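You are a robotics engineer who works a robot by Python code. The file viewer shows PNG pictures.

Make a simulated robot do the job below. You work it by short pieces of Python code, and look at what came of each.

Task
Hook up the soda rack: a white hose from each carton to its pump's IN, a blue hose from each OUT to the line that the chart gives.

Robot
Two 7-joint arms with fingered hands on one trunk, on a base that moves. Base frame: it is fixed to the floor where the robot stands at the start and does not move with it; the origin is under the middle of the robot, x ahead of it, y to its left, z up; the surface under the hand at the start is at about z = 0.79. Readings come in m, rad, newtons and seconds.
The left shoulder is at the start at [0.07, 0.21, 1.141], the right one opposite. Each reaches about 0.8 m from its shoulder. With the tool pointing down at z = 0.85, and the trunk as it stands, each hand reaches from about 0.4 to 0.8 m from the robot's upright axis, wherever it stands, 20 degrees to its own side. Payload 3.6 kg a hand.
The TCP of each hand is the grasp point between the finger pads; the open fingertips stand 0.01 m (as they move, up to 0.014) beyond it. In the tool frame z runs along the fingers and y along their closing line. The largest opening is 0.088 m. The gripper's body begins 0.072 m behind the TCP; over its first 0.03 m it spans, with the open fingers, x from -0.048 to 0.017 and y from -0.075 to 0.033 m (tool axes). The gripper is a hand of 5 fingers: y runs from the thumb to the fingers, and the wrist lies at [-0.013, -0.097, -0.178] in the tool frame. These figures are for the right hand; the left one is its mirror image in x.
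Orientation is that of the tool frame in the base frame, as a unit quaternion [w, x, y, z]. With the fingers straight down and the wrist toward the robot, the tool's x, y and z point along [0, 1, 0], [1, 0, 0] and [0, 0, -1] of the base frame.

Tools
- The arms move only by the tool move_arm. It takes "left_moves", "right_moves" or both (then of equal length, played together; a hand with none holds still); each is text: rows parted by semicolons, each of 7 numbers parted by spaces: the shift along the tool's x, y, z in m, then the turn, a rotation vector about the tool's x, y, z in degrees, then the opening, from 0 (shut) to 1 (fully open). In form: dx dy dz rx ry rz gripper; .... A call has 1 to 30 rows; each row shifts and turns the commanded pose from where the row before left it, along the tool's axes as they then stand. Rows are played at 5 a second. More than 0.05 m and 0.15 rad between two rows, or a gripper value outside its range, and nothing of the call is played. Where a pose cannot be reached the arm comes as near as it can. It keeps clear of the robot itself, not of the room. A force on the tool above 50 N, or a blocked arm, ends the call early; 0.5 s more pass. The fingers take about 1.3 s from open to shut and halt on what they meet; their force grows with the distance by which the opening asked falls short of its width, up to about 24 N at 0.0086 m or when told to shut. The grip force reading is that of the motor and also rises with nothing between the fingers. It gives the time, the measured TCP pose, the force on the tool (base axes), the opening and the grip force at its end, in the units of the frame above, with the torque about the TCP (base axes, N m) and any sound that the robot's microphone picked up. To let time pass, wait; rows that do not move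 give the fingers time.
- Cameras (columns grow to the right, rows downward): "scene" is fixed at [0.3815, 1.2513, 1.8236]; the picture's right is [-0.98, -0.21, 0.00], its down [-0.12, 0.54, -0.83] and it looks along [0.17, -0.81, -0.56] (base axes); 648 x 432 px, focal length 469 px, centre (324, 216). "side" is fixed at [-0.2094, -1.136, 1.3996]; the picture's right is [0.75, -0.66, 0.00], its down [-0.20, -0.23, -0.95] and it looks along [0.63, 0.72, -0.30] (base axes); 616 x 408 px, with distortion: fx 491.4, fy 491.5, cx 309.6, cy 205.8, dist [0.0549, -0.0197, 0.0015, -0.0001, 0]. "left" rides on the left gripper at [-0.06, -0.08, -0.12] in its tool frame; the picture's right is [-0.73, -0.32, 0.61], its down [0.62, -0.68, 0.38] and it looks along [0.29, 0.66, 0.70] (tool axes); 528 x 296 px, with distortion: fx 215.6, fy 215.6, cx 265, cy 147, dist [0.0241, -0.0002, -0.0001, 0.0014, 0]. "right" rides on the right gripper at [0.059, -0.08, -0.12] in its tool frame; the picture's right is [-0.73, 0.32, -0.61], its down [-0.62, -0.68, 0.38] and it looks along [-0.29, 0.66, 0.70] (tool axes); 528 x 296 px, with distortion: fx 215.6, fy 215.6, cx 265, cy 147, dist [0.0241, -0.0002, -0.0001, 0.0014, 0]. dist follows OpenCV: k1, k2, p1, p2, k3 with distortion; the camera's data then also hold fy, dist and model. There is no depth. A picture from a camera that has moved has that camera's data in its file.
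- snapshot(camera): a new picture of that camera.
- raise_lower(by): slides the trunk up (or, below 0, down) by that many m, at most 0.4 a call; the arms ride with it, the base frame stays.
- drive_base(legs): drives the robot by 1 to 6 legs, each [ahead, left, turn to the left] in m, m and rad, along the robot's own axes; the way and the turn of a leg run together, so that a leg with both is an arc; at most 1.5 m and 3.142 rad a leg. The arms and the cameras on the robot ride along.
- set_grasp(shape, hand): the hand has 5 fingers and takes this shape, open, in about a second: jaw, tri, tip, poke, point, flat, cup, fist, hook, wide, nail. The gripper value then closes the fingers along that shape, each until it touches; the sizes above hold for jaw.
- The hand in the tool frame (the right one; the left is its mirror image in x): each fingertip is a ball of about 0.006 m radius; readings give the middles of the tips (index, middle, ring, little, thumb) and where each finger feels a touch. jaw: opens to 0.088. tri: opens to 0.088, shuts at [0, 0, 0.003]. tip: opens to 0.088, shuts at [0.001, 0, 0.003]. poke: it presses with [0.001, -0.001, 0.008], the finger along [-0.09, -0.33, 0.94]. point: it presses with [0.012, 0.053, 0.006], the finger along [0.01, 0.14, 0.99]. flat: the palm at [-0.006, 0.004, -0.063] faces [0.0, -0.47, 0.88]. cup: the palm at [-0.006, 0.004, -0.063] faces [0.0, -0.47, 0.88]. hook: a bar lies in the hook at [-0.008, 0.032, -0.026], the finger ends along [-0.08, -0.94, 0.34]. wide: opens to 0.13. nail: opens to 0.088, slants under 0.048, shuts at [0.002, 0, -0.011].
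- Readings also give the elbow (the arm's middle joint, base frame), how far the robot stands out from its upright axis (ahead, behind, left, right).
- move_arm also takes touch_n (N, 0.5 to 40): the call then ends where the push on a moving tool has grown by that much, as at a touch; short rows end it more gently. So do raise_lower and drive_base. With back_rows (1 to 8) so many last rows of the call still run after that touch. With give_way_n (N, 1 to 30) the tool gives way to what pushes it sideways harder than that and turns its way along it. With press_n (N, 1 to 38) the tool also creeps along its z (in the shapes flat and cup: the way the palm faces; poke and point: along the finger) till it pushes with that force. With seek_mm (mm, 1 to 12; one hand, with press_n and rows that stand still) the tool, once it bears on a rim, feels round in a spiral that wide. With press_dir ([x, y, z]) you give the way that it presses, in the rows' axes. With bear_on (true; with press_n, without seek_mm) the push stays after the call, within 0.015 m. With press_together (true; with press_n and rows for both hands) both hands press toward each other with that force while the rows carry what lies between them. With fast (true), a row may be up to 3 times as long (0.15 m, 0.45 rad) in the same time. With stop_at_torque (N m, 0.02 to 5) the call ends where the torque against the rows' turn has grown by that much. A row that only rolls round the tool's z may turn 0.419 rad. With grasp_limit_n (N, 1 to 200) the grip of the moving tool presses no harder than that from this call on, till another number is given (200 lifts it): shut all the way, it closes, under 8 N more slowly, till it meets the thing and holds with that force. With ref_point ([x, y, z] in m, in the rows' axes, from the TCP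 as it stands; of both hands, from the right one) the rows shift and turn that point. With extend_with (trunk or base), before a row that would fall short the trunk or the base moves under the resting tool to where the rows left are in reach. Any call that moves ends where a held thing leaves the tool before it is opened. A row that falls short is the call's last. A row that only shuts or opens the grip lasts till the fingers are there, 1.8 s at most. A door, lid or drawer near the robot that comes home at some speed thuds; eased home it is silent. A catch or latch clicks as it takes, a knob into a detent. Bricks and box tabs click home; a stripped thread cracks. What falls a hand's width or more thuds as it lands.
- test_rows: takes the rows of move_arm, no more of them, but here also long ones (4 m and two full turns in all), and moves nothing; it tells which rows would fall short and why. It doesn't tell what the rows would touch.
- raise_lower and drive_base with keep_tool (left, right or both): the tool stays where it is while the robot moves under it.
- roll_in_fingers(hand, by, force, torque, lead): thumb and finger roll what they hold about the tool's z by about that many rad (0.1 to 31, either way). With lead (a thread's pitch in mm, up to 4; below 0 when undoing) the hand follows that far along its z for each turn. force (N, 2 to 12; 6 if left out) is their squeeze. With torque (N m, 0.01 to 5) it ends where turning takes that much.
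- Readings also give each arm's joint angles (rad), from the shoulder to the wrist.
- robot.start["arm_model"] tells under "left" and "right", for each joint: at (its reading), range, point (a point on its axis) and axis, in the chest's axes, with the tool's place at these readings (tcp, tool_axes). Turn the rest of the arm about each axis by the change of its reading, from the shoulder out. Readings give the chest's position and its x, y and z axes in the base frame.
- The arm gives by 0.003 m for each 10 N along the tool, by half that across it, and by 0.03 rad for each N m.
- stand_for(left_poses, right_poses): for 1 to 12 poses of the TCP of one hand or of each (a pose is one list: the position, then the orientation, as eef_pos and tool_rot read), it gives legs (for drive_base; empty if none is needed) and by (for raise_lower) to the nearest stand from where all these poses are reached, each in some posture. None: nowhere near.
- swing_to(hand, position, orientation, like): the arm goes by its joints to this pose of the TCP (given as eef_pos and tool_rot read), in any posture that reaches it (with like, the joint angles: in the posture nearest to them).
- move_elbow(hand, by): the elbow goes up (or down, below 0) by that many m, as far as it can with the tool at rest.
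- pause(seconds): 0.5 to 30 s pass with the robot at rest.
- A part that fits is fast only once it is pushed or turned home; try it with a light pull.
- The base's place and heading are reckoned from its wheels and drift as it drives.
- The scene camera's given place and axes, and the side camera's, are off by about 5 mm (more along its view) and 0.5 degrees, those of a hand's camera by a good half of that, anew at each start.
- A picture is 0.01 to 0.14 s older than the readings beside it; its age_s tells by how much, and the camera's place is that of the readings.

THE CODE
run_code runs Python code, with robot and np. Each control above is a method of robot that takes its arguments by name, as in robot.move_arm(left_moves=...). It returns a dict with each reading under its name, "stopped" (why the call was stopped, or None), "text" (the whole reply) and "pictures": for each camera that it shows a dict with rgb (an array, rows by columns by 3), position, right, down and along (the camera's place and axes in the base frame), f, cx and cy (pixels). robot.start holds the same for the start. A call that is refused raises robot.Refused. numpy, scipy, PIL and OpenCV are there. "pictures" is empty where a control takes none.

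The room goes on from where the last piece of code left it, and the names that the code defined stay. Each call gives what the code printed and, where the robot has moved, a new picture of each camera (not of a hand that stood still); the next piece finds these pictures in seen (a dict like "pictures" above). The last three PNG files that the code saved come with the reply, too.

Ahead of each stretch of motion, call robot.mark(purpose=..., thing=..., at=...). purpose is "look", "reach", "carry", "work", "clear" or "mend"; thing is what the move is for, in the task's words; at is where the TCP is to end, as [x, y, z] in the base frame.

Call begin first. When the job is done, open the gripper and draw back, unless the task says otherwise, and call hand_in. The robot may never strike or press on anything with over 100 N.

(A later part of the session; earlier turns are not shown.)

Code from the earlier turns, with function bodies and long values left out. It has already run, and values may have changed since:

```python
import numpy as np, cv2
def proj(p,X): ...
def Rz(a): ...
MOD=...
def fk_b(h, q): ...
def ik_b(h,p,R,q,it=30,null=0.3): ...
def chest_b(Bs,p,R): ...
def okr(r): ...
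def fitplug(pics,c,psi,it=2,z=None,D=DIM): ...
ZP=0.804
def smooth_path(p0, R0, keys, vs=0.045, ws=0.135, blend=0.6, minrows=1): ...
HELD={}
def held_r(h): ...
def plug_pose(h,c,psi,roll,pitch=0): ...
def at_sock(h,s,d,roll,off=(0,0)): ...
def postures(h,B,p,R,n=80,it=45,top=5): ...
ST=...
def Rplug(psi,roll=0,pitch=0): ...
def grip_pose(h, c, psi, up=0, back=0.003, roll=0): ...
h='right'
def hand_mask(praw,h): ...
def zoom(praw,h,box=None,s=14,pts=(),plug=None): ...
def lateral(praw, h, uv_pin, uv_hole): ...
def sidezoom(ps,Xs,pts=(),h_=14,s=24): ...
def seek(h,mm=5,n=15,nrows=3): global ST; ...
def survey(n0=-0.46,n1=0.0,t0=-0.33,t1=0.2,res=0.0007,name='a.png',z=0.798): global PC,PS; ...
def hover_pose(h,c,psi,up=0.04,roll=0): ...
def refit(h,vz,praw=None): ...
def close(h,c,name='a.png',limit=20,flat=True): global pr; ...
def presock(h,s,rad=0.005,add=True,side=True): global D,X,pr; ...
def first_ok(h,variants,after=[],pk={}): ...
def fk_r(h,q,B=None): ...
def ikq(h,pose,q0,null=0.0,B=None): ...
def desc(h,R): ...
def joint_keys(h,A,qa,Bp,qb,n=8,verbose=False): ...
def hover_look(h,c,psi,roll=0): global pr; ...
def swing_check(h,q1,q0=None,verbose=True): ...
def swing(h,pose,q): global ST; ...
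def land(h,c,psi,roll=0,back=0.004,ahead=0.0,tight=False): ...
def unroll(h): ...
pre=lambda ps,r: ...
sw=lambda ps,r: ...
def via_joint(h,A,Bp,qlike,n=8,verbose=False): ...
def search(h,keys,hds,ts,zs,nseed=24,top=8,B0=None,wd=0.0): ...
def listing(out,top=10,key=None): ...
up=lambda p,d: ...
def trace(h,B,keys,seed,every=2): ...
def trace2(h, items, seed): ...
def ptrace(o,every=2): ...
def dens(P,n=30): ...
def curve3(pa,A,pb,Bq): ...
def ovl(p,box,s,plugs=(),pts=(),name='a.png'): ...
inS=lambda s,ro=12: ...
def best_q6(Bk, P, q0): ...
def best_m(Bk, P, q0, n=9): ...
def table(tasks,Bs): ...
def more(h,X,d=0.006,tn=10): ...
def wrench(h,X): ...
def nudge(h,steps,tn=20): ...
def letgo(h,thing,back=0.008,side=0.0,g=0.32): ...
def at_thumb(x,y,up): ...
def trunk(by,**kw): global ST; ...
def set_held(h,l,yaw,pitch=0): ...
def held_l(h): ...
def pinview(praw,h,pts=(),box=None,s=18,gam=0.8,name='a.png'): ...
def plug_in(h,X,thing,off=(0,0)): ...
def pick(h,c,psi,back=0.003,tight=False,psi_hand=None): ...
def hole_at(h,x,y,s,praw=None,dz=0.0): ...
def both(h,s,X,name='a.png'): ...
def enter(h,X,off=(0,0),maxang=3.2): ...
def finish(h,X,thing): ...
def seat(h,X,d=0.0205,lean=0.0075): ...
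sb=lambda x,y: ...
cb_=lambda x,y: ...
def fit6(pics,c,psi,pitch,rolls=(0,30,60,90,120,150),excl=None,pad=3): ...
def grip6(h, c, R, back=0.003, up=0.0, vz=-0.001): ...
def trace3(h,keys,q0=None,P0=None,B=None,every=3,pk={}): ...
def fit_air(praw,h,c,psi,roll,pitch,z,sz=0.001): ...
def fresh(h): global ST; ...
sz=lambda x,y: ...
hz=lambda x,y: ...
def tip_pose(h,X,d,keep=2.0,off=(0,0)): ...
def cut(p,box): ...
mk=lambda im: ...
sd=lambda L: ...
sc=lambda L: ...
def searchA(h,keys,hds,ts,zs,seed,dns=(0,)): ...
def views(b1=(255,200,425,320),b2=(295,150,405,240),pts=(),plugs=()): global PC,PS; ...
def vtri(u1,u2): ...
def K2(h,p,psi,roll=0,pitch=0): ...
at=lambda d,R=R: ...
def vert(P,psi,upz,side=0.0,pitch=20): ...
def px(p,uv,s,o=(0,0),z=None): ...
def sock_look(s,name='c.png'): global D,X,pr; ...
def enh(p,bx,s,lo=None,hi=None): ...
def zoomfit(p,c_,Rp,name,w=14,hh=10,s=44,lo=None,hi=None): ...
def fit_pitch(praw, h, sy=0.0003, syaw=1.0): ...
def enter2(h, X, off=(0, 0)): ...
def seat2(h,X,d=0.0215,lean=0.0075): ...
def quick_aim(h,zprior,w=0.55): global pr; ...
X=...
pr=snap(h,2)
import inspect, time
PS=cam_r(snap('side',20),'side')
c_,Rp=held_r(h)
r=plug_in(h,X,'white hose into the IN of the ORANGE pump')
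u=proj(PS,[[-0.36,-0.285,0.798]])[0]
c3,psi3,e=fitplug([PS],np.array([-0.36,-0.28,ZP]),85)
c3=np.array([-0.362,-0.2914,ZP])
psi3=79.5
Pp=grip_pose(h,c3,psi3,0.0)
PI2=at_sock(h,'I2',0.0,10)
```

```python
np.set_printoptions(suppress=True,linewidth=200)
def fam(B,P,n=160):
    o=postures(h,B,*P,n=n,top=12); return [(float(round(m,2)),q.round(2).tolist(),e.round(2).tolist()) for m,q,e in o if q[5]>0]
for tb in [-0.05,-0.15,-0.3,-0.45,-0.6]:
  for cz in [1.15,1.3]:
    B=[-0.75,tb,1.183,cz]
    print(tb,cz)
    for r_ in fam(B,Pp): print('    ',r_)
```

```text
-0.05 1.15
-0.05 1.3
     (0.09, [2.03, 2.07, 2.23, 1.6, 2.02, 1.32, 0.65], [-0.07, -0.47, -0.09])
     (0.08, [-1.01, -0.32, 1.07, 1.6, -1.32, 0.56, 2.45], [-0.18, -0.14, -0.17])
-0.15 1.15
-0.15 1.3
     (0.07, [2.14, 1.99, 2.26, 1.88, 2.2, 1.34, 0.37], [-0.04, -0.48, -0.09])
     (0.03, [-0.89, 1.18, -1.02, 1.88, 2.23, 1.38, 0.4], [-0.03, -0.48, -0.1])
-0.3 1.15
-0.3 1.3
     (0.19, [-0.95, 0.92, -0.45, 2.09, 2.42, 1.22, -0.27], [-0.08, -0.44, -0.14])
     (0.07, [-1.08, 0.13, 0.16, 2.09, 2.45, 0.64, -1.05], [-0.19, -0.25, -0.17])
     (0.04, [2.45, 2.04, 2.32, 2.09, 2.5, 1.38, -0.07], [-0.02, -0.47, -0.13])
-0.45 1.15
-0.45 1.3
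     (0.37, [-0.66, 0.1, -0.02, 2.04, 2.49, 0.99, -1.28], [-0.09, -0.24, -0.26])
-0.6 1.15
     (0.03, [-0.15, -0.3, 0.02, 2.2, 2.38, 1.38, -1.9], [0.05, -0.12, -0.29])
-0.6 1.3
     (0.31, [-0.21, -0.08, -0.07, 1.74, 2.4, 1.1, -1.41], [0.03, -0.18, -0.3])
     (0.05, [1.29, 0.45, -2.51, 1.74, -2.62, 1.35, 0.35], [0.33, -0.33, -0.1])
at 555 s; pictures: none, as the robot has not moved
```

```python
t0=time.time()
for nb,hd in [(-0.75,0.6),(-0.75,0.0),(-0.9,1.183),(-0.9,0.6),(-1.0,1.183)]:
 for tb in [0.1,-0.1,-0.3]:
  for cz in [1.25]:
    B=[nb,tb,hd,cz]
    print(B)
    for r_ in fam(B,Pp,100)[:3]: print('    ',r_)
print(time.time()-t0)
```

```text
[-0.75, 0.1, 0.6, 1.25]
     (0.35, [-0.74, 0.1, 1.18, 1.63, -1.74, 1.02, 2.65], [-0.13, -0.27, -0.23])
     (0.33, [-0.04, 1.6, -1.85, 1.63, 1.79, 1.08, 0.73], [0.06, -0.52, -0.02])
     (0.31, [2.4, 1.54, 1.96, 1.63, 1.81, 1.11, 0.73], [0.07, -0.52, -0.02])
[-0.75, -0.1, 0.6, 1.25]
     (0.37, [-0.4, 1.54, -1.13, 2.15, 2.31, 1.03, -0.06], [0.07, -0.51, -0.04])
     (0.37, [2.58, 1.61, 2.18, 2.15, 2.31, 1.02, -0.06], [0.06, -0.51, -0.04])
     (0.16, [-1.0, 0.14, 0.51, 2.15, -2.51, 0.52, -2.63], [-0.17, -0.27, -0.19])
[-0.75, -0.3, 0.6, 1.25]
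     (0.15, [-0.44, 0.76, -0.56, 2.22, 2.71, 1.13, -1.16], [-0.01, -0.41, -0.22])
     (0.12, [2.85, 2.26, 2.39, 2.22, 2.72, 1.2, -1.0], [0.03, -0.43, -0.21])
[-0.75, 0.1, 0.0, 1.25]
     (0.82, [0.24, 1.42, -1.15, 1.69, 2.0, 0.07, -0.09], [0.1, -0.51, -0.07])
     (0.69, [-0.19, 1.36, -0.64, 1.69, -2.14, 0.05, -2.31], [0.08, -0.51, -0.08])
     (0.15, [-0.23, 0.29, 0.58, 1.69, -2.18, 1.15, 2.85], [0.03, -0.31, -0.29])
[-0.75, -0.1, 0.0, 1.25]
     (0.1, [-0.37, 0.48, -0.15, 2.04, -2.76, 0.81, -2.47], [-0.0, -0.35, -0.27])
     (0.08, [-0.28, -0.27, 0.38, 2.04, -2.71, 1.14, 2.92], [0.01, -0.14, -0.29])
     (0.03, [1.08, 1.07, -2.14, 2.04, 2.83, 0.74, -0.7], [0.21, -0.47, -0.09])
[-0.75, -0.3, 0.0, 1.25]
[-0.9, 0.1, 1.183, 1.25]
     (0.34, [-0.81, 0.29, 1.66, 0.8, -1.54, 1.06, 2.36], [-0.14, -0.33, -0.2])
     (0.22, [2.08, 2.1, 2.02, 0.8, 1.83, 1.19, 1.46], [-0.08, -0.46, -0.1])
     (0.13, [-0.9, 1.07, -1.48, 0.8, 2.03, 1.28, 1.5], [-0.07, -0.46, -0.11])
[-0.9, -0.1, 1.183, 1.25]
     (0.2, [2.24, 1.6, 2.01, 1.71, 2.24, 1.21, 0.89], [0.05, -0.51, -0.03])
     (0.19, [-0.48, 1.54, -1.57, 1.71, 2.25, 1.22, 0.9], [0.05, -0.51, -0.03])
     (0.17, [-0.29, -0.1, 1.76, 1.71, -2.23, 1.19, 2.83], [-0.03, -0.21, -0.29])
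[-0.9, -0.3, 1.183, 1.25]
     (0.15, [0.49, 1.6, -1.93, 2.04, 2.71, 1.07, 0.23], [0.07, -0.52, -0.02])
     (0.15, [-0.38, 1.6, -1.09, 2.04, 2.72, 1.08, 0.25], [0.07, -0.52, -0.02])
     (0.15, [2.61, 1.54, 2.2, 2.04, 2.72, 1.09, 0.26], [0.08, -0.52, -0.02])
[-0.9, 0.1, 0.6, 1.25]
     (0.76, [0.29, 1.59, -1.78, 1.32, 1.52, 0.65, 1.06], [0.07, -0.52, -0.02])
     (0.38, [2.58, 1.54, 2.19, 1.32, 1.55, 0.67, 1.06], [0.07, -0.52, -0.02])
     (0.23, [-0.39, 0.41, 1.12, 1.32, -1.98, 1.06, 2.77], [-0.02, -0.36, -0.25])
[-0.9, -0.1, 0.6, 1.25]
     (0.36, [-0.66, 0.53, 0.45, 1.84, -2.5, 0.63, -2.41], [-0.07, -0.38, -0.22])
     (0.31, [0.64, 1.55, -1.79, 1.84, 2.55, 0.58, -0.13], [0.08, -0.52, -0.03])
     (0.3, [-0.07, 1.54, -1.06, 1.84, 2.56, 0.57, -0.16], [0.08, -0.52, -0.03])
[-0.9, -0.3, 0.6, 1.25]
[-1.0, 0.1, 1.183, 1.25]
[-1.0, -0.1, 1.183, 1.25]
     (0.47, [2.26, 1.58, 2.09, 1.42, 2.14, 0.94, 1.12], [0.06, -0.52, -0.03])
     (0.47, [-0.38, 1.57, -1.56, 1.42, 2.14, 0.95, 1.12], [0.06, -0.52, -0.03])
     (0.18, [-0.19, 0.2, 1.75, 1.42, -2.38, 1.18, 2.82], [0.01, -0.3, -0.29])
[-1.0, -0.3, 1.183, 1.25]
     (0.15, [-0.55, 0.26, 0.83, 1.75, -2.71, 0.78, -2.28], [-0.07, -0.31, -0.26])
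     (0.14, [2.63, 1.49, 2.27, 1.75, 2.72, 0.76, 0.34], [0.09, -0.52, -0.01])
     (0.14, [-0.19, 1.64, -1.16, 1.75, 2.73, 0.75, 0.3], [0.08, -0.52, -0.01])
1.5159692764282227
at 555 s; pictures: none, as the robot has not moved
```

```python
def batch_trace(Bs,P0,q0,keys,settle=30):
    Bs=np.array(Bs,float); q=np.tile(np.array(q0,float),(len(Bs),1))
    pc,Rc_=chest_b(Bs,*P0); q,m,pts=ik_b(h,pc,Rc_,q,it=settle,null=0.15); qs=q.copy(); mm=m.copy(); s6=q[:,5].copy(); jump=np.zeros(len(Bs))
    for p_,R_ in smooth_path(P0[0],P0[1],keys):
        pc,Rc_=chest_b(Bs,p_,R_); qn,m,pts=ik_b(h,pc,Rc_,q,it=7,null=0.15); jump=np.maximum(jump,np.abs(qn-q).max(1)); q=qn; mm=np.minimum(mm,m); s6=np.minimum(s6,np.abs(q[:,5]))
    return mm,s6,jump,qs,q
qnow=ST['right_joint angles']
back=[plug_pose(h,[-0.13,0.12,1.0],5,10),plug_pose(h,[-0.30,0.02,0.92],35,5),plug_pose(h,[-0.36,-0.15,0.85],65,0),plug_pose(h,[-0.362,-0.285,0.825],79,0),Pp]
Bs=[[nb,tb,hd,cz] for nb in [-0.75,-0.8,-0.85,-0.9] for tb in np.arange(-0.3,0.41,0.1) for hd in [-0.6,-0.3,0,0.3,0.6,0.9] for cz in [1.15,1.25,1.35]]
mm,s6,jump,qs,qe=batch_trace(Bs,PI2,qnow,back)
for i in np.argsort(-np.minimum(mm,s6*2))[:15]: print(np.round(Bs[i],2),mm[i].round(2),s6[i].round(2),jump[i].round(2),qs[i].round(2),qe[i].round(2))
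```

```text
[-0.8   0.3   0.3   1.25] -0.25 0.04 0.44 [ 1.39  0.38 -1.48  0.46 -2.28  1.32 -0.88] [ 0.35  1.18 -2.23  0.32 -1.92 -1.11 -1.41]
[-0.75  0.3   0.3   1.15] -0.33 0.09 0.43 [-1.14  2.57  0.68  1.12 -1.55  1.25 -0.57] [ 0.61  1.76 -1.99  1.09 -2.38 -0.88 -1.58]
[-0.75  0.3   0.3   1.25] -0.45 0.06 0.49 [ 1.54  0.63 -1.87  1.05 -2.05  1.38 -0.54] [ 0.42  1.33 -2.29  0.65 -1.85 -1.1  -1.65]
[-0.85  0.3   0.3   1.25] -0.46 0.05 0.68 [ 1.41  0.18 -1.17  0.04 -2.58  1.17 -1.08] [ 0.32  1.05 -2.28  0.03 -1.92 -1.14 -1.21]
[-0.8   0.3   0.    1.25] -0.55 0.06 0.48 [ 1.39 -0.12 -1.33  0.12 -2.5   1.22 -1.  ] [ 0.88  1.   -2.24  0.34 -2.52 -0.94 -1.28]
[-0.75  0.3  -0.3   1.25] -0.68 0.1 0.7 [ 1.38 -0.4  -1.46  0.16 -2.42  1.21 -0.97] [ 1.1   0.75 -2.39  0.4  -2.65 -0.88 -1.25]
[-0.75  0.4   0.    1.25] -0.69 0.03 0.72 [ 1.39  0.16 -1.47  0.38 -2.3   1.23 -1.03] [ 0.76  1.14 -2.12  0.38 -2.53 -1.07 -1.38]
[-0.9   0.2   0.6   1.15] -0.78 0.2 0.45 [ 1.57  0.4  -1.09  0.05 -2.67  1.28 -1.11] [ 0.52  1.78 -2.03  1.15 -2.06 -0.8  -1.6 ]
[-0.75  0.3   0.    1.25] -0.79 0.06 0.46 [ 1.41  0.   -1.56  0.39 -2.27  1.31 -0.87] [ 0.97  1.21 -2.25  0.73 -2.52 -0.81 -1.47]
[-0.85  0.3   0.6   1.15] -0.81 0.04 0.67 [ 1.57  0.85 -1.54  0.64 -2.19  1.41 -0.96] [-0.28  1.32 -2.32  0.37 -1.22 -1.37 -1.3 ]
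[-0.8   0.2   0.    1.25] -0.81 0.08 0.49 [ 1.37 -0.11 -1.41  0.43 -2.5   1.41 -0.77] [ 1.15  1.28 -2.18  1.19 -2.6  -0.38 -1.54]
[-0.85  0.2   0.6   1.15] -0.83 0.13 0.54 [ 1.56  0.48 -1.42  0.22 -2.3   1.41 -1.01] [ 0.9   1.94 -2.29  1.3  -2.22 -0.72 -1.66]
[-0.8   0.2   0.3   1.25] -0.9 0.08 0.55 [ 1.39  0.24 -1.49  0.5  -2.32  1.41 -0.74] [ 1.05  1.53 -2.41  1.23 -2.06 -0.62 -1.9 ]
[-0.75  0.3  -0.3   1.35] -0.95 0.01 0.51 [ 1.2  -0.22 -1.48  0.51 -2.58  1.23 -0.76] [ 0.97  0.7  -2.34  0.47 -2.51 -0.77 -1.44]
[-0.85  0.1   0.6   1.15] -0.96 0.03 0.55 [ 1.57  0.23 -1.26  0.03 -2.5   1.34 -0.96] [ 1.12  2.14 -2.18  1.73 -2.32 -0.27 -1.8 ]
at 555 s; pictures: none, as the robot has not moved
```

```python
def seq_trace(q0,seq):
    # seq: list of (Bs, pose); batch
    q=None
    for i,(Bs_,P_) in enumerate(seq):
        pc,Rc_=chest_b(Bs_,*P_)
        if q is None:
            q,m,pts=ik_b(h,pc,Rc_,np.tile(np.array(q0,float),(len(Bs_),1)),it=30,null=0.15); mm=m.copy(); s6=np.abs(q[:,5]); jump=np.zeros(len(Bs_)); Q=[q]
        else:
            qn,m,pts=ik_b(h,pc,Rc_,q,it=7,null=0.15); jump=np.maximum(jump,np.abs(qn-q).max(1)); q=qn; mm=np.minimum(mm,m); s6=np.minimum(s6,np.abs(q[:,5])); Q.append(q)
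    return mm,s6,jump,np.array(Q)
S=np.array([-0.75,0.27,1.183,1.2])
Bs=np.array([[nb,tb,hd,cz] for nb in [-0.78,-0.85,-0.92] for tb in np.arange(-0.2,0.31,0.1) for hd in [-0.3,0,0.3,0.6,0.9] for cz in [1.2,1.3]])
res=[]
for M_ in [([-0.30,0.0,0.88],10),([-0.33,-0.05,0.86],-10),([-0.27,0.07,0.90],0),([-0.33,-0.05,0.86],25)]:
    M=plug_pose(h,M_[0],M_[1],5)
    seq=[(np.tile(S,(len(Bs),1)),PI2)]+[(np.tile(S,(len(Bs),1)),P_) for P_ in smooth_path(*PI2,[plug_pose(h,[-0.13,0.12,1.0],0,10),M])]
    seq+=[(S+(Bs-S)*u,M) for u in np.linspace(0,1,12)[1:]]
    seq+=[(Bs,P_) for P_ in smooth_path(*M,[plug_pose(h,[-0.362,-0.28,0.83],77,0),Pp])]
    mm,s6,jump,Q=seq_trace(qnow,seq)
    print(M_)
    for i in np.argsort(-np.minimum(mm,s6*2))[:4]: print('  ',np.round(Bs[i],2),mm[i].round(2),s6[i].round(2),jump[i].round(2),Q[-1,i].round(2))
    for i in np.argsort(-mm)[:3]: print('  *',np.round(Bs[i],2),mm[i].round(2),s6[i].round(2),jump[i].round(2),Q[-1,i].round(2))
```

```text
([-0.3, 0.0, 0.88], 10)
   [-0.78  0.3  -0.3   1.3 ] -0.73 0.03 0.35 [ 0.9   0.54 -2.39  0.03 -2.57 -0.98 -1.18]
   [-0.78  0.3   0.3   1.2 ] -0.73 0.01 0.32 [ 0.69  1.52 -2.21  0.83 -2.22 -0.95 -1.57]
   [-0.78  0.2  -0.3   1.3 ] -0.73 0.13 0.36 [ 1.14  0.74 -2.34  0.81 -2.53 -0.5  -1.48]
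   [-0.85  0.2   0.    1.3 ] -0.73 0.1 0.39 [ 0.97  0.95 -2.16  0.7  -2.51 -0.57 -1.43]
  * [-0.78  0.3  -0.3   1.3 ] -0.73 0.03 0.35 [ 0.9   0.54 -2.39  0.03 -2.57 -0.98 -1.18]
  * [-0.78  0.3   0.3   1.2 ] -0.73 0.01 0.32 [ 0.69  1.52 -2.21  0.83 -2.22 -0.95 -1.57]
  * [-0.78  0.2  -0.3   1.3 ] -0.73 0.13 0.36 [ 1.14  0.74 -2.34  0.81 -2.53 -0.5  -1.48]
([-0.33, -0.05, 0.86], -10)
   [-0.92  0.2   0.    1.3 ] -0.43 0.11 0.64 [ 1.01  0.76 -2.31  0.45 -2.51 -0.64 -1.23]
   [-0.78  0.3  -0.3   1.3 ] -0.45 0.11 0.35 [ 0.9   0.54 -2.38  0.03 -2.57 -0.98 -1.18]
   [-0.85  0.3   0.    1.3 ] -0.57 0.08 0.53 [ 0.89  0.91 -2.27  0.38 -2.46 -0.85 -1.31]
   [-0.85  0.3   0.3   1.2 ] -0.57 0.07 0.31 [ 0.55  1.32 -1.94  0.45 -2.44 -0.99 -1.27]
  * [-0.92  0.2   0.    1.3 ] -0.43 0.11 0.64 [ 1.01  0.76 -2.31  0.45 -2.51 -0.64 -1.23]
  * [-0.78  0.3  -0.3   1.3 ] -0.45 0.11 0.35 [ 0.9   0.54 -2.38  0.03 -2.57 -0.98 -1.18]
  * [-0.85  0.3   0.    1.3 ] -0.57 0.08 0.53 [ 0.89  0.91 -2.27  0.38 -2.46 -0.85 -1.31]
([-0.27, 0.07, 0.9], 0)
   [-0.92  0.3   0.6   1.2 ] -0.75 0.1 0.98 [-0.27  1.14 -2.51  0.08 -0.98 -1.28 -1.09]
   [-0.92  0.3   0.3   1.3 ] -0.78 0.11 0.41 [ 0.57  1.14 -1.89  0.38 -2.49 -0.85 -1.28]
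   [-0.92  0.3   0.    1.3 ] -1.01 0.15 0.49 [ 0.86  0.69 -2.4   0.03 -2.42 -0.94 -1.08]
   [-0.92  0.2   0.3   1.3 ] -1.05 0.0 0.54 [ 0.55  1.   -1.77  0.3  -2.59 -0.77 -1.24]
  * [-0.92  0.3   0.6   1.2 ] -0.75 0.1 0.98 [-0.27  1.14 -2.51  0.08 -0.98 -1.28 -1.09]
  * [-0.92  0.3   0.3   1.3 ] -0.78 0.11 0.41 [ 0.57  1.14 -1.89  0.38 -2.49 -0.85 -1.28]
  * [-0.92  0.3   0.    1.3 ] -1.01 0.15 0.49 [ 0.86  0.69 -2.4   0.03 -2.42 -0.94 -1.08]
([-0.33, -0.05, 0.86], 25)
   [-0.78 -0.2  -0.3   1.2 ] -1.74 0.64 0.59 [ 1.37  0.39 -2.2   1.91 -2.86  0.86 -0.78]
   [-0.78 -0.2   0.    1.2 ] -1.74 0.64 0.55 [ 1.41  0.7  -2.33  2.14 -2.86  1.02 -0.58]
   [-0.78 -0.2   0.    1.3 ] -1.74 0.64 0.51 [ 1.31  0.43 -2.56  1.85 -2.86  1.   -0.2 ]
   [-0.78 -0.2   0.3   1.2 ] -1.74 0.64 0.56 [ 1.36  1.09 -2.4   2.34 -2.86  1.16 -0.51]
  * [-0.78 -0.2  -0.3   1.2 ] -1.74 0.64 0.59 [ 1.37  0.39 -2.2   1.91 -2.86  0.86 -0.78]
  * [-0.78 -0.2   0.    1.2 ] -1.74 0.64 0.55 [ 1.41  0.7  -2.33  2.14 -2.86  1.02 -0.58]
  * [-0.78 -0.2   0.    1.3 ] -1.74 0.64 0.51 [ 1.31  0.43 -2.56  1.85 -2.86  1.   -0.2 ]
at 555 s; pictures: none, as the robot has not moved
```

```python
def fwd(roll): return [plug_pose(h,[-0.362,-0.285,0.825],79,0),plug_pose(h,[-0.36,-0.15,0.85],62,roll*0.3),plug_pose(h,[-0.30,0.02,0.92],35,roll*0.7),plug_pose(h,[-0.13,0.12,1.0],5,roll),at_sock(h,'I2',0.0,roll)]
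Bs=np.array([[nb,tb,hd,cz] for nb in [-0.75,-0.8,-0.86] for tb in np.arange(-0.15,0.26,0.05) for hd in [-0.3,0,0.2,0.4,0.6,0.8] for cz in [1.15,1.22,1.3]])
seeds=[[-0.66,0.53,0.45,1.84,-2.5,0.63,-2.41],[-0.19,1.36,-0.64,1.69,-2.14,0.2,-2.31],[0.24,1.42,-1.15,1.69,2.0,0.3,-0.09],[0.24,1.42,-1.15,1.69,-1.2,-0.3,-2.8],[0.6,1.5,-1.8,1.5,-2.2,-0.5,-1.6],[0.24,1.42,-1.15,1.69,1.0,-0.3,0.8],[-0.3,0.5,0.3,1.7,0.7,-0.7,0.7]]
for roll in [28]:
  for sd in seeds:
    mm,s6,jump,qs,qe=batch_trace(Bs,Pp,sd,fwd(roll)); print(roll,sd)
    for i in np.argsort(-np.minimum(mm,s6*1.5))[:3]: print('  ',np.round(Bs[i],2),mm[i].round(2),s6[i].round(2),jump[i].round(2),qs[i].round(2),qe[i].round(2))
```

```text
28 [-0.66, 0.53, 0.45, 1.84, -2.5, 0.63, -2.41]
   [-0.86  0.    0.8   1.3 ] -0.55 -0.11 0.44 [-1.15  0.74  0.37  1.52 -2.21 -0.11 -2.26] [ 1.32  0.45 -1.45  0.14 -1.99  1.15 -0.74]
   [-0.86  0.05  0.6   1.22] -0.6 0.49 0.51 [-1.02  0.6   0.75  1.7  -1.7   0.49 -3.  ] [ 1.48  0.27 -1.82  0.09 -1.63  1.23 -0.85]
   [-0.75  0.1   0.    1.3 ] -0.63 0.16 0.49 [-0.29  1.06 -0.36  1.51 -1.56  0.23 -3.  ] [ 1.39 -0.17 -1.85  0.47 -1.82  1.16 -0.55]
28 [-0.19, 1.36, -0.64, 1.69, -2.14, 0.2, -2.31]
   [-0.75  0.15  0.    1.22] -0.32 -0.14 0.83 [ 0.58  1.52 -1.48  1.63 -2.67 -0.14 -1.63] [ 1.56 -0.13 -1.96  0.44 -1.57  1.21 -0.69]
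   [-0.75  0.15  0.    1.15] -0.31 -0.23 0.79 [-0.41  1.84 -0.58  1.81 -2.03 -0.23 -2.07] [ 1.71 -0.12 -2.05  0.49 -1.41  1.27 -0.71]
   [-0.75  0.1   0.    1.15] -0.46 0.08 0.4 [ 0.55  1.68 -1.32  1.96 -2.4   0.08 -1.85] [ 1.61 -0.39 -2.05  0.03 -1.36  1.35 -0.88]
28 [0.24, 1.42, -1.15, 1.69, 2.0, 0.3, -0.09]
   [-0.8   0.25  0.2   1.22] -0.12 0.14 0.8 [ 0.11  1.52 -1.2   1.08  0.49  0.6   1.68] [ 1.53  0.24 -1.84  0.39  1.49 -1.18  2.24]
   [-0.8   0.2   0.2   1.15] -0.17 0.14 0.62 [-0.04  1.82 -1.09  1.53  0.84  0.46  1.44] [ 1.62  0.03 -1.97  0.13  1.69 -1.3   2.14]
   [-0.86  0.25  0.8   1.15] -0.18 0.06 0.33 [-0.75  1.34 -1.8   0.69  1.93  1.41  1.67] [-0.93  2.23  0.03  0.82  2.27 -0.96  2.16]
28 [0.24, 1.42, -1.15, 1.69, -1.2, -0.3, -2.8]
   [-0.75  0.15  0.    1.15] -0.31 0.32 0.79 [ 1.94  1.8  -2.5   1.81 -1.33  0.33 -3.  ] [ 1.71 -0.12 -2.06  0.49 -1.4   1.27 -0.71]
   [-0.75  0.15  0.    1.22] -0.33 -0.14 0.83 [ 0.7   1.52 -1.61  1.63 -2.63 -0.14 -1.67] [ 1.56 -0.13 -1.96  0.44 -1.57  1.21 -0.69]
   [-0.75  0.2   0.    1.22] -0.51 -0.31 0.89 [ 0.94  1.51 -1.87  1.44 -2.84 -0.31 -1.44] [ 1.56 -0.04 -1.92  0.47 -1.62  1.2  -0.75]
28 [0.6, 1.5, -1.8, 1.5, -2.2, -0.5, -1.6]
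   [-0.75  0.1   0.2   1.15] -0.3 -0.02 0.46 [ 1.12  1.94 -2.    2.   -1.82 -0.02 -2.48] [ 1.67 -0.09 -2.12  0.28 -1.36  1.33 -0.75]
   [-0.75  0.15  0.    1.15] -0.31 -0.15 0.79 [-0.17  1.77 -0.73  1.81 -2.39 -0.15 -1.77] [ 1.71 -0.12 -2.05  0.49 -1.41  1.27 -0.71]
   [-0.75  0.15  0.    1.22] -0.33 -0.14 0.83 [ 0.89  1.52 -1.81  1.63 -2.57 -0.14 -1.73] [ 1.56 -0.13 -1.97  0.44 -1.57  1.21 -0.69]
28 [0.24, 1.42, -1.15, 1.69, 1.0, -0.3, 0.8]
   [-0.86  0.25  0.8   1.15] 0.11 0.06 0.36 [ 1.79  2.31 -2.38  0.69 -0.23  0.97  2.09] [-0.95  2.14  0.26  0.82  2.03 -1.04  2.22]
   [-0.8   0.2   0.8   1.22] -0.05 0.02 0.27 [ 1.79  2.52 -2.46  1.02 -0.19  0.74  1.93] [ 1.31  1.33 -1.41  1.27  1.15 -1.36  2.61]
   [-0.86  0.15  0.8   1.22] -0.06 0.05 0.34 [ 1.68  2.34 -2.57  1.19  0.17  0.53  1.81] [ 1.52  0.98 -1.71  0.7   1.33 -1.24  2.42]
28 [-0.3, 0.5, 0.3, 1.7, 0.7, -0.7, 0.7]
   [-0.86 -0.05  0.8   1.3 ] -0.65 -0.3 0.49 [-0.95  0.39  0.6   1.65  1.13 -0.3   0.28] [ 1.22  0.13  1.13  0.45 -1.25 -1.19  2.14]
   [-0.8  -0.15  0.8   1.3 ] -0.7 -0.42 0.61 [-0.9   0.11  0.5   1.95  0.46 -0.42  0.7 ] [ 1.23 -0.    0.96  0.38 -1.19 -1.28  2.37]
   [-0.86  0.    0.8   1.3 ] -0.72 0.01 0.39 [-1.15  0.75  0.36  1.52  1.01  0.12  0.81] [ 1.29  0.33  1.16  0.14 -1.35 -1.13  2.25]
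at 555 s; pictures: none, as the robot has not moved
```

```python
Ss=np.array([[nb,tb,hd,cz] for nb in [-0.75,-0.79] for tb in [0.2,0.27,0.35] for hd in [0.6,0.8,1.0,1.183] for cz in [1.2,1.27,1.33]])
for M_ in [([-0.30,0.08,0.86],0),([-0.28,0.10,0.87],-15),([-0.25,0.10,0.92],0),([-0.22,0.12,0.97],0),([-0.15,0.13,1.0],0)]:
    M=plug_pose(h,M_[0],M_[1],15)
    mm,s6,jump,qs,qe=batch_trace(Ss,at_sock(h,'I2',0,15),qnow,[plug_pose(h,[-0.12,0.13,1.0],0,15),M]); print(M_)
    for i in np.argsort(-mm)[:4]: print('  ',np.round(Ss[i],2),mm[i].round(2),s6[i].round(2),jump[i].round(2),qs[i].round(2),qe[i].round(2))
```

```text
([-0.3, 0.08, 0.86], 0)
   [-0.79  0.2   1.    1.33] 0.16 1.17 0.23 [ 0.71  1.45 -1.17  1.27 -2.11  1.22 -0.35] [ 0.26  1.51 -1.53  2.11 -2.71  1.21  0.83]
   [-0.79  0.27  0.8   1.33] 0.11 1.17 0.25 [ 0.87  1.28 -1.2   1.18 -2.21  1.25 -0.5 ] [ 0.42  1.5  -1.63  2.07 -2.75  1.17  0.64]
   [-0.79  0.2   1.18  1.27] 0.09 0.91 0.22 [ 0.46  1.84 -1.19  1.42 -1.8   1.03 -0.32] [ 0.26  1.78 -1.72  2.3  -2.77  1.07  1.05]
   [-0.79  0.35  0.6   1.33] 0.09 1.08 0.27 [ 0.98  1.09 -1.21  1.01 -2.27  1.22 -0.7 ] [ 0.54  1.5  -1.68  1.98 -2.77  1.08  0.41]
([-0.28, 0.1, 0.87], -15)
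   [-0.79  0.2   1.18  1.33] 0.36 0.96 0.21 [ 0.59  1.7  -1.37  1.32 -1.88  0.97 -0.27] [ 0.3   1.61 -1.62  2.07 -2.46  1.06  1.06]
   [-0.79  0.27  1.    1.33] 0.34 1.01 0.22 [ 0.62  1.58 -1.24  1.28 -2.    1.04 -0.4 ] [ 0.29  1.6  -1.56  2.05 -2.52  1.07  0.91]
   [-0.79  0.35  0.8   1.33] 0.3 1.03 0.23 [ 0.72  1.41 -1.15  1.16 -2.11  1.1  -0.6 ] [ 0.32  1.6  -1.53  1.98 -2.56  1.05  0.69]
   [-0.79  0.27  1.    1.27] 0.29 0.98 0.21 [ 0.47  1.71 -1.01  1.38 -1.93  1.13 -0.44] [ 0.17  1.79 -1.4   2.23 -2.46  1.08  0.88]
([-0.25, 0.1, 0.92], 0)
   [-0.79  0.2   1.18  1.33] 0.27 0.94 0.21 [ 0.59  1.7  -1.37  1.32 -1.88  0.97 -0.27] [ 0.34  1.81 -1.65  2.18 -2.59  1.    0.85]
   [-0.79  0.27  1.    1.33] 0.23 0.96 0.21 [ 0.62  1.58 -1.24  1.28 -2.    1.04 -0.4 ] [ 0.34  1.8  -1.59  2.15 -2.63  0.99  0.68]
   [-0.79  0.35  0.8   1.33] 0.22 0.94 0.22 [ 0.72  1.41 -1.15  1.16 -2.11  1.1  -0.6 ] [ 0.38  1.78 -1.54  2.07 -2.64  0.94  0.45]
   [-0.79  0.27  1.    1.27] 0.22 0.93 0.2 [ 0.47  1.71 -1.01  1.38 -1.93  1.13 -0.44] [ 0.28  2.   -1.48  2.3  -2.54  0.96  0.62]
([-0.22, 0.12, 0.97], 0)
   [-0.79  0.27  1.    1.33] 0.32 1.0 0.2 [ 0.62  1.58 -1.24  1.28 -2.    1.04 -0.4 ] [ 0.38  1.92 -1.46  2.19 -2.43  1.01  0.48]
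   [-0.79  0.27  1.18  1.33] 0.32 0.77 0.2 [ 0.64  1.78 -1.58  1.29 -1.78  0.79 -0.36] [ 0.52  2.05 -1.83  2.18 -2.54  0.84  0.63]
   [-0.79  0.35  0.8   1.33] 0.32 1.0 0.21 [ 0.72  1.41 -1.15  1.16 -2.11  1.1  -0.6 ] [ 0.44  1.87 -1.41  2.11 -2.44  1.    0.26]
   [-0.79  0.35  1.    1.33] 0.3 0.77 0.2 [ 0.65  1.68 -1.44  1.21 -1.85  0.83 -0.51] [ 0.54  2.03 -1.77  2.11 -2.56  0.8   0.45]
([-0.15, 0.13, 1.0], 0)
   [-0.79  0.35  1.    1.33] 0.53 0.78 0.2 [ 0.65  1.68 -1.44  1.21 -1.85  0.83 -0.51] [ 0.52  2.04 -1.57  1.94 -2.23  0.78  0.11]
   [-0.79  0.27  1.18  1.33] 0.48 0.77 0.2 [ 0.64  1.78 -1.58  1.29 -1.78  0.79 -0.36] [ 0.51  2.09 -1.65  2.01 -2.22  0.79  0.28]
   [-0.79  0.2   1.18  1.33] 0.44 0.96 0.2 [ 0.59  1.7  -1.37  1.32 -1.88  0.97 -0.27] [ 0.44  1.99 -1.42  2.04 -2.14  0.97  0.31]
   [-0.75  0.35  1.    1.33] 0.43 0.78 0.18 [ 0.61  1.79 -1.48  1.44 -1.95  0.81 -0.32] [ 0.52  2.09 -1.64  2.09 -2.37  0.8   0.26]
at 555 s; pictures: none, as the robot has not moved
```

```python
Bs=np.array([[nb,tb,hd,cz] for nb in [-0.79,-0.85,-0.92,-1.0] for tb in np.arange(-0.15,0.26,0.05) for hd in [0,0.3,0.5,0.7,0.9,1.1] for cz in [1.3]])
for S in [np.array([-0.79,0.22,1.1,1.30])]:
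  for M_ in [([-0.28,0.10,0.87],-15),([-0.33,0.0,0.85],-20),([-0.35,-0.1,0.84],-25)]:
    M=plug_pose(h,M_[0],M_[1],10); SS=np.tile(S,(len(Bs),1)); PI=at_sock(h,'I2',0,15)
    seq=[(SS,PI)]+[(SS,P_) for P_ in smooth_path(*PI,[plug_pose(h,[-0.12,0.13,1.0],0,15),plug_pose(h,[-0.27,0.1,0.88],-15,10),M])]
    n1=len(seq); seq+=[(S+(Bs-S)*u,M) for u in np.linspace(0,1,12)[1:]]; n2=len(seq)
    seq+=[(Bs,P_) for P_ in smooth_path(*M,[plug_pose(h,[-0.362,-0.28,0.83],77,0),Pp])]
    mm,s6,jump,Q=seq_trace(qnow,seq)
    print(M_,Q[n1-1,0].round(2))
    for i in np.argsort(-mm)[:5]: print('  *',np.round(Bs[i],2),mm[i].round(2),s6[i].round(2),jump[i].round(2),Q[n2-1,i].round(2),Q[-1,i].round(2))
```

```text
([-0.28, 0.1, 0.87], -15) [ 0.17  1.65 -1.37  2.14 -2.35  1.21  0.9 ]
  * [-1.   0.2  0.5  1.3] -0.53 0.01 0.53 [ 1.24  0.58 -1.94  0.84 -1.99  1.29 -0.12] [ 0.4   1.16 -1.59  0.38 -2.61 -0.72 -1.17]
  * [-1.    0.15  0.5   1.3 ] -0.58 0.05 0.7 [ 1.25  0.41 -2.02  0.66 -1.87  1.29 -0.14] [ 0.44  1.11 -1.62  0.38 -2.57 -0.68 -1.19]
  * [-0.92  0.25  0.    1.3 ] -0.62 0.01 0.58 [ 1.28  0.02 -2.15  0.69 -1.91  1.26 -0.18] [ 0.85  0.65 -2.34  0.03 -2.5  -0.89 -1.07]
  * [-0.92  0.2   0.    1.3 ] -0.66 0.05 0.65 [ 1.21 -0.17 -2.15  0.42 -1.86  1.27 -0.27] [ 1.03  0.77 -2.31  0.48 -2.51 -0.62 -1.24]
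  * [-0.92  0.25  0.3   1.3 ] -0.67 0.03 0.5 [ 1.36  0.55 -2.13  1.21 -2.01  1.31  0.1 ] [ 0.5   0.93 -1.82  0.03 -2.57 -0.95 -1.15]
([-0.33, 0.0, 0.85], -20) [ 0.01  1.65 -1.58  2.12 -2.61  0.99  1.21]
  * [-1.    0.15  0.3   1.3 ] -0.32 0.1 0.37 [ 1.21  0.43 -1.96  0.85 -2.02  1.31 -0.04] [ 0.71  0.77 -2.18  0.03 -2.43 -0.79 -1.02]
  * [-1.   0.1  0.3  1.3] -0.4 0.09 0.32 [ 1.23  0.26 -2.05  0.7  -1.91  1.31 -0.04] [ 0.83  0.87 -2.09  0.38 -2.49 -0.56 -1.16]
  * [-1.    0.05  0.3   1.3 ] -0.46 0.05 0.52 [ 1.17  0.04 -2.08  0.38 -1.82  1.31 -0.16] [ 0.9   0.99 -1.95  0.77 -2.5  -0.29 -1.35]
  * [-0.92  0.2   0.    1.3 ] -0.48 0.12 0.64 [ 1.3   0.24 -2.14  1.05 -2.01  1.3   0.07] [ 1.02  0.76 -2.31  0.46 -2.51 -0.63 -1.23]
  * [-0.85  0.25  0.    1.3 ] -0.51 0.06 0.43 [ 1.34  0.5  -2.19  1.48 -2.16  1.34  0.27] [ 0.77  0.75 -2.24  0.09 -2.47 -0.91 -1.2 ]
([-0.35, -0.1, 0.84], -25) [-0.09  1.61 -1.77  1.96 -2.85  0.74  1.51]
  * [-1.   0.1  0.3  1.3] -0.2 0.04 0.3 [ 1.13  0.58 -1.81  0.98 -2.14  1.37  0.02] [ 0.83  0.87 -2.1   0.38 -2.48 -0.57 -1.16]
  * [-0.92  0.2   0.    1.3 ] -0.28 0.03 0.4 [ 1.16  0.53 -1.87  1.16 -2.26  1.36  0.  ] [ 0.85  0.6  -2.33  0.03 -2.51 -0.82 -1.06]
  * [-1.    0.05  0.3   1.3 ] -0.29 0.03 0.28 [ 1.19  0.43 -1.95  0.89 -2.02  1.36  0.07] [ 0.91  0.99 -1.96  0.77 -2.47 -0.3  -1.36]
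  * [-0.92  0.15  0.    1.3 ] -0.32 0.02 0.28 [ 1.24  0.39 -2.03  1.14 -2.12  1.35  0.1 ] [ 1.01  0.72 -2.28  0.48 -2.51 -0.55 -1.24]
  * [-1.    0.15  0.3   1.3 ] -0.32 0.04 0.34 [ 1.04  0.7  -1.64  1.02 -2.27  1.37 -0.06] [ 0.71  0.77 -2.2   0.03 -2.42 -0.79 -1.02]
at 555 s; pictures: none, as the robot has not moved
```

```python
def held_path(B,qa,qb,n=11):
    qs=np.array([qa+(qb-qa)*u for u in np.linspace(0,1,n)]); x,R,pts,_=fk_b(h,qs); Rb=Rz(B[2]); o=np.array([B[0],B[1],B[3]])
    cs=np.array([o+Rb@(x[i]+R[i]@HELD[h][0]) for i in range(n)]); ax=np.array([Rb@R[i]@HELD[h][1] for i in range(n)])
    return cs,np.degrees(np.arctan2(ax[:,1,0],ax[:,0,0])),np.degrees(np.arcsin(ax[:,2,0])),np.degrees(np.arcsin(ax[:,2,1]))
Bs=np.array([[nb,tb,hd,cz] for nb in [-0.85,-0.9,-0.95,-1.0] for tb in np.arange(-0.15,0.21,0.05) for hd in [0.5,0.7,0.9,1.1] for cz in [1.27]])
Lift=plug_pose(h,[-0.362,-0.2914,0.85],79,0)
S=np.array([-0.79,0.22,1.1,1.27]); SS=np.tile(S,(len(Bs),1)); PI=at_sock(h,'I2',0,15)
mp,_,_,qp,ql=batch_trace(Bs,Pp,[0.29,1.59,-1.78,1.32,-1.62,-0.65,-2.08],[Lift])
for M_ in [([-0.33,0.0,0.86],-20,15),([-0.34,-0.05,0.86],-25,15),([-0.33,0.0,0.86],-20,25)]:
    M=plug_pose(h,*M_)
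    seq=[(SS,PI)]+[(SS,P_) for P_ in smooth_path(*PI,[plug_pose(h,[-0.12,0.13,1.0],0,15),plug_pose(h,[-0.27,0.1,0.88],-15,15),M])]
    n1=len(seq); seq+=[(S+(Bs-S)*u,M) for u in np.linspace(0,1,12)[1:]]
    mm,s6,jump,Q=seq_trace(qnow,seq); sc=np.minimum(mm,mp); print(M_,Q[n1-1,0].round(2))
    for i in np.argsort(-(sc+0.1*mp))[:4]:
        cs,yw,pt_,rl=held_path(Bs[i],ql[i],Q[-1,i])
        print('  *',np.round(Bs[i],2),mm[i].round(2),mp[i].round(2),qp[i].round(2),Q[-1,i].round(2)); print('       n',cs[:,0].round(2),'\n       t',cs[:,1].round(2),'\n       z',cs[:,2].round(2),'\n       yaw',yw.round(0),'pitch',pt_.round(0))
```

```text
([-0.33, 0.0, 0.86], -20, 15) [ 0.05  1.81 -1.67  2.26 -2.75  0.91  1.32]
  * [-1.    0.05  1.1   1.27] 0.11 0.29 [-0.41  1.22 -1.86  0.71 -1.14 -1.05 -1.53] [ 0.24  1.55 -1.01  1.62 -2.03  1.25  0.38]
       n [-0.36 -0.37 -0.38 -0.39 -0.39 -0.4  -0.39 -0.39 -0.37 -0.35 -0.33] 
       t [-0.29 -0.27 -0.24 -0.21 -0.17 -0.13 -0.1  -0.07 -0.04 -0.02 -0.  ] 
       z [0.85 0.81 0.78 0.75 0.74 0.73 0.73 0.75 0.77 0.81 0.86] 
       yaw [ 79.  65.  52.  40.  30.  21.  12.   3.  -5. -13. -20.] pitch [ -0.   2.   0.  -4.  -9. -14. -17. -18. -15.  -9.   0.]
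  * [-0.95  0.05  1.1   1.27] 0.11 0.18 [-0.44  1.28 -1.84  0.97 -1.07 -1.16 -1.72] [ 0.2   1.6  -1.05  1.82 -2.07  1.25  0.56]
       n [-0.36 -0.38 -0.39 -0.4  -0.42 -0.42 -0.42 -0.41 -0.39 -0.36 -0.33] 
       t [-0.29 -0.26 -0.22 -0.19 -0.15 -0.11 -0.08 -0.05 -0.03 -0.02 -0.  ] 
       z [0.85 0.81 0.78 0.75 0.74 0.73 0.74 0.75 0.77 0.81 0.86] 
       yaw [ 79.  65.  51.  40.  31.  22.  13.   4.  -5. -13. -20.] pitch [ -0.   2.  -0.  -6. -13. -20. -24. -25. -21. -12.  -0.]
  * [-0.9   0.15  0.9   1.27] 0.11 0.17 [-0.45  1.21 -1.82  0.71 -1.24 -1.17 -1.64] [ 0.18  1.61 -1.09  1.98 -2.23  1.25  0.58]
       n [-0.36 -0.38 -0.39 -0.4  -0.41 -0.42 -0.42 -0.41 -0.39 -0.36 -0.33] 
       t [-0.29 -0.27 -0.23 -0.2  -0.16 -0.12 -0.09 -0.06 -0.04 -0.02 -0.  ] 
       z [0.85 0.81 0.78 0.75 0.73 0.73 0.73 0.75 0.77 0.81 0.86] 
       yaw [ 79.  63.  49.  37.  27.  18.   9.   1.  -7. -14. -20.] pitch [ -0.   2.  -0.  -6. -13. -20. -25. -26. -21. -13.  -0.]
  * [-0.95  0.1   1.1   1.27] 0.11 0.14 [-0.59  1.06 -1.87  0.55 -1.04 -1.17 -1.47] [ 0.14  1.71 -1.14  1.85 -2.07  1.07  0.58]
       n [-0.36 -0.37 -0.37 -0.38 -0.39 -0.4  -0.4  -0.39 -0.38 -0.36 -0.33] 
       t [-0.29 -0.27 -0.25 -0.21 -0.18 -0.14 -0.1  -0.07 -0.05 -0.02 -0.  ] 
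       z [0.85 0.81 0.78 0.76 0.74 0.73 0.74 0.75 0.78 0.81 0.86] 
       yaw [ 79.  63.  48.  35.  24.  15.   6.  -2.  -9. -15. -20.] pitch [ -0.   2.  -0.  -5. -11. -17. -21. -21. -18. -11.  -0.]
([-0.34, -0.05, 0.86], -25, 15) [ 0.08  1.81 -1.84  2.19 -2.85  0.79  1.46]
  * [-0.9   0.15  0.7   1.27] 0.0 0.47 [-0.06  1.41 -1.8   0.94 -1.56 -0.94 -1.8 ] [ 0.36  1.46 -1.09  1.93 -2.28  1.41  0.45]
       n [-0.36 -0.37 -0.38 -0.39 -0.4  -0.4  -0.4  -0.39 -0.38 -0.36 -0.34] 
       t [-0.29 -0.26 -0.22 -0.19 -0.16 -0.13 -0.1  -0.08 -0.07 -0.06 -0.05] 
       z [0.85 0.81 0.79 0.77 0.75 0.75 0.75 0.76 0.79 0.82 0.86] 
       yaw [ 79.  66.  54.  43.  34.  24.  15.   4.  -6. -16. -25.] pitch [ -0.   3.   1.  -3.  -9. -15. -19. -20. -17. -10.  -0.]
  * [-1.    0.    1.1   1.27] 0.01 0.37 [-0.24  1.38 -1.86  1.03 -1.13 -1.   -1.75] [ 0.28  1.54 -1.05  1.63 -1.99  1.29  0.45]
       n [-0.36 -0.37 -0.39 -0.4  -0.4  -0.41 -0.4  -0.4  -0.38 -0.36 -0.34] 
       t [-0.29 -0.26 -0.23 -0.2  -0.16 -0.14 -0.11 -0.09 -0.07 -0.06 -0.05] 
       z [0.85 0.81 0.79 0.77 0.75 0.75 0.75 0.76 0.78 0.82 0.86] 
       yaw [ 79.  66.  54.  44.  34.  24.  14.   4.  -6. -16. -25.] pitch [ -0.   2.   1.  -4. -10. -15. -19. -20. -17. -10.   0.]
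  * [-0.95  0.1   0.9   1.27] 0.01 0.36 [-0.23  1.34 -1.83  0.88 -1.33 -1.02 -1.71] [ 0.27  1.56 -1.07  1.81 -2.13  1.29  0.48]
       n [-0.36 -0.37 -0.38 -0.39 -0.4  -0.4  -0.4  -0.4  -0.38 -0.36 -0.34] 
       t [-0.29 -0.26 -0.23 -0.2  -0.17 -0.14 -0.11 -0.09 -0.07 -0.06 -0.05] 
       z [0.85 0.81 0.79 0.76 0.75 0.75 0.75 0.76 0.78 0.82 0.86] 
       yaw [ 79.  65.  52.  41.  31.  21.  12.   2.  -8. -17. -25.] pitch [ -0.   2.   1.  -4. -10. -16. -20. -20. -17. -10.  -0.]
  * [-1.    0.05  1.1   1.27] 0.01 0.29 [-0.41  1.22 -1.86  0.71 -1.14 -1.05 -1.53] [ 0.2   1.65 -1.12  1.66 -1.95  1.11  0.45]
       n [-0.36 -0.37 -0.37 -0.38 -0.38 -0.39 -0.39 -0.38 -0.37 -0.36 -0.34] 
       t [-0.29 -0.27 -0.25 -0.22 -0.19 -0.16 -0.13 -0.11 -0.08 -0.07 -0.05] 
       z [0.85 0.82 0.79 0.77 0.76 0.75 0.75 0.76 0.79 0.82 0.86] 
       yaw [ 79.  65.  51.  39.  28.  18.   8.  -1. -10. -18. -25.] pitch [ -0.   2.   1.  -3.  -8. -12. -16. -16. -14.  -9.  -0.]
([-0.33, 0.0, 0.86], -20, 25) [ 0.28  1.84 -1.98  2.26 -2.86  0.83  1.52]
  * [-0.9   0.1   0.5   1.27] -0.67 0.89 [ 0.32  1.51 -1.64  1.27 -1.76 -0.5  -2.07] [ 1.04  1.05 -1.65  1.82 -2.29  1.41  0.47]
       n [-0.36 -0.37 -0.38 -0.38 -0.38 -0.38 -0.38 -0.37 -0.36 -0.34 -0.33] 
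       t [-0.29 -0.25 -0.2  -0.16 -0.12 -0.09 -0.06 -0.04 -0.02 -0.01  0.01] 
       z [0.85 0.82 0.8  0.79 0.78 0.77 0.78 0.79 0.8  0.83 0.86] 
       yaw [ 79.  70.  60.  50.  41.  32.  23.  12.   1.  -9. -20.] pitch [  0.   5.   5.   3.  -2.  -8. -12. -14. -13.  -8.  -0.]
  * [-1.    0.    0.7   1.27] -0.67 0.8 [ 0.35  1.48 -1.61  1.22 -1.54 -0.41 -2.12] [ 1.06  0.96 -1.55  1.42 -2.17  1.4   0.32]
       n [-0.36 -0.37 -0.38 -0.38 -0.39 -0.38 -0.38 -0.37 -0.36 -0.34 -0.33] 
       t [-0.29 -0.25 -0.21 -0.17 -0.14 -0.11 -0.08 -0.05 -0.03 -0.02 -0.  ] 
       z [0.85 0.82 0.8  0.79 0.78 0.78 0.78 0.79 0.8  0.83 0.86] 
       yaw [ 79.  71.  62.  53.  44.  35.  25.  14.   3.  -9. -20.] pitch [  0.   4.   5.   2.  -2.  -7. -11. -13. -12.  -7.   0.]
  * [-0.95  0.05  0.7   1.27] -0.67 0.8 [ 0.22  1.52 -1.71  1.24 -1.52 -0.62 -2.08] [ 0.9   1.15 -1.45  1.71 -2.25  1.41  0.43]
       n [-0.36 -0.38 -0.39 -0.39 -0.4  -0.4  -0.39 -0.38 -0.37 -0.35 -0.33] 
       t [-0.29 -0.25 -0.2  -0.16 -0.13 -0.1  -0.07 -0.05 -0.03 -0.01  0.  ] 
       z [0.85 0.82 0.8  0.78 0.77 0.77 0.77 0.78 0.8  0.82 0.86] 
       yaw [ 79.  70.  60.  51.  43.  34.  25.  14.   3.  -9. -20.] pitch [  0.   4.   4.   1.  -4. -10. -14. -16. -14.  -9.  -0.]
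  * [-0.95  0.05  0.5   1.27] -0.67 0.79 [ 0.43  1.44 -1.55  1.26 -1.75 -0.31 -2.13] [ 1.18  0.85 -1.74  1.55 -2.17  1.4   0.4 ]
       n [-0.36 -0.37 -0.38 -0.38 -0.38 -0.38 -0.38 -0.37 -0.36 -0.34 -0.33] 
       t [-0.29 -0.25 -0.21 -0.17 -0.13 -0.1  -0.07 -0.05 -0.03 -0.01 -0.  ] 
       z [0.85 0.82 0.81 0.79 0.78 0.78 0.78 0.79 0.8  0.83 0.86] 
       yaw [ 79.  70.  61.  51.  42.  33.  23.  13.   1. -10. -20.] pitch [  0.   5.   6.   3.  -1.  -7. -11. -13. -13.  -8.   0.]
at 555 s; pictures: none, as the robot has not moved
```

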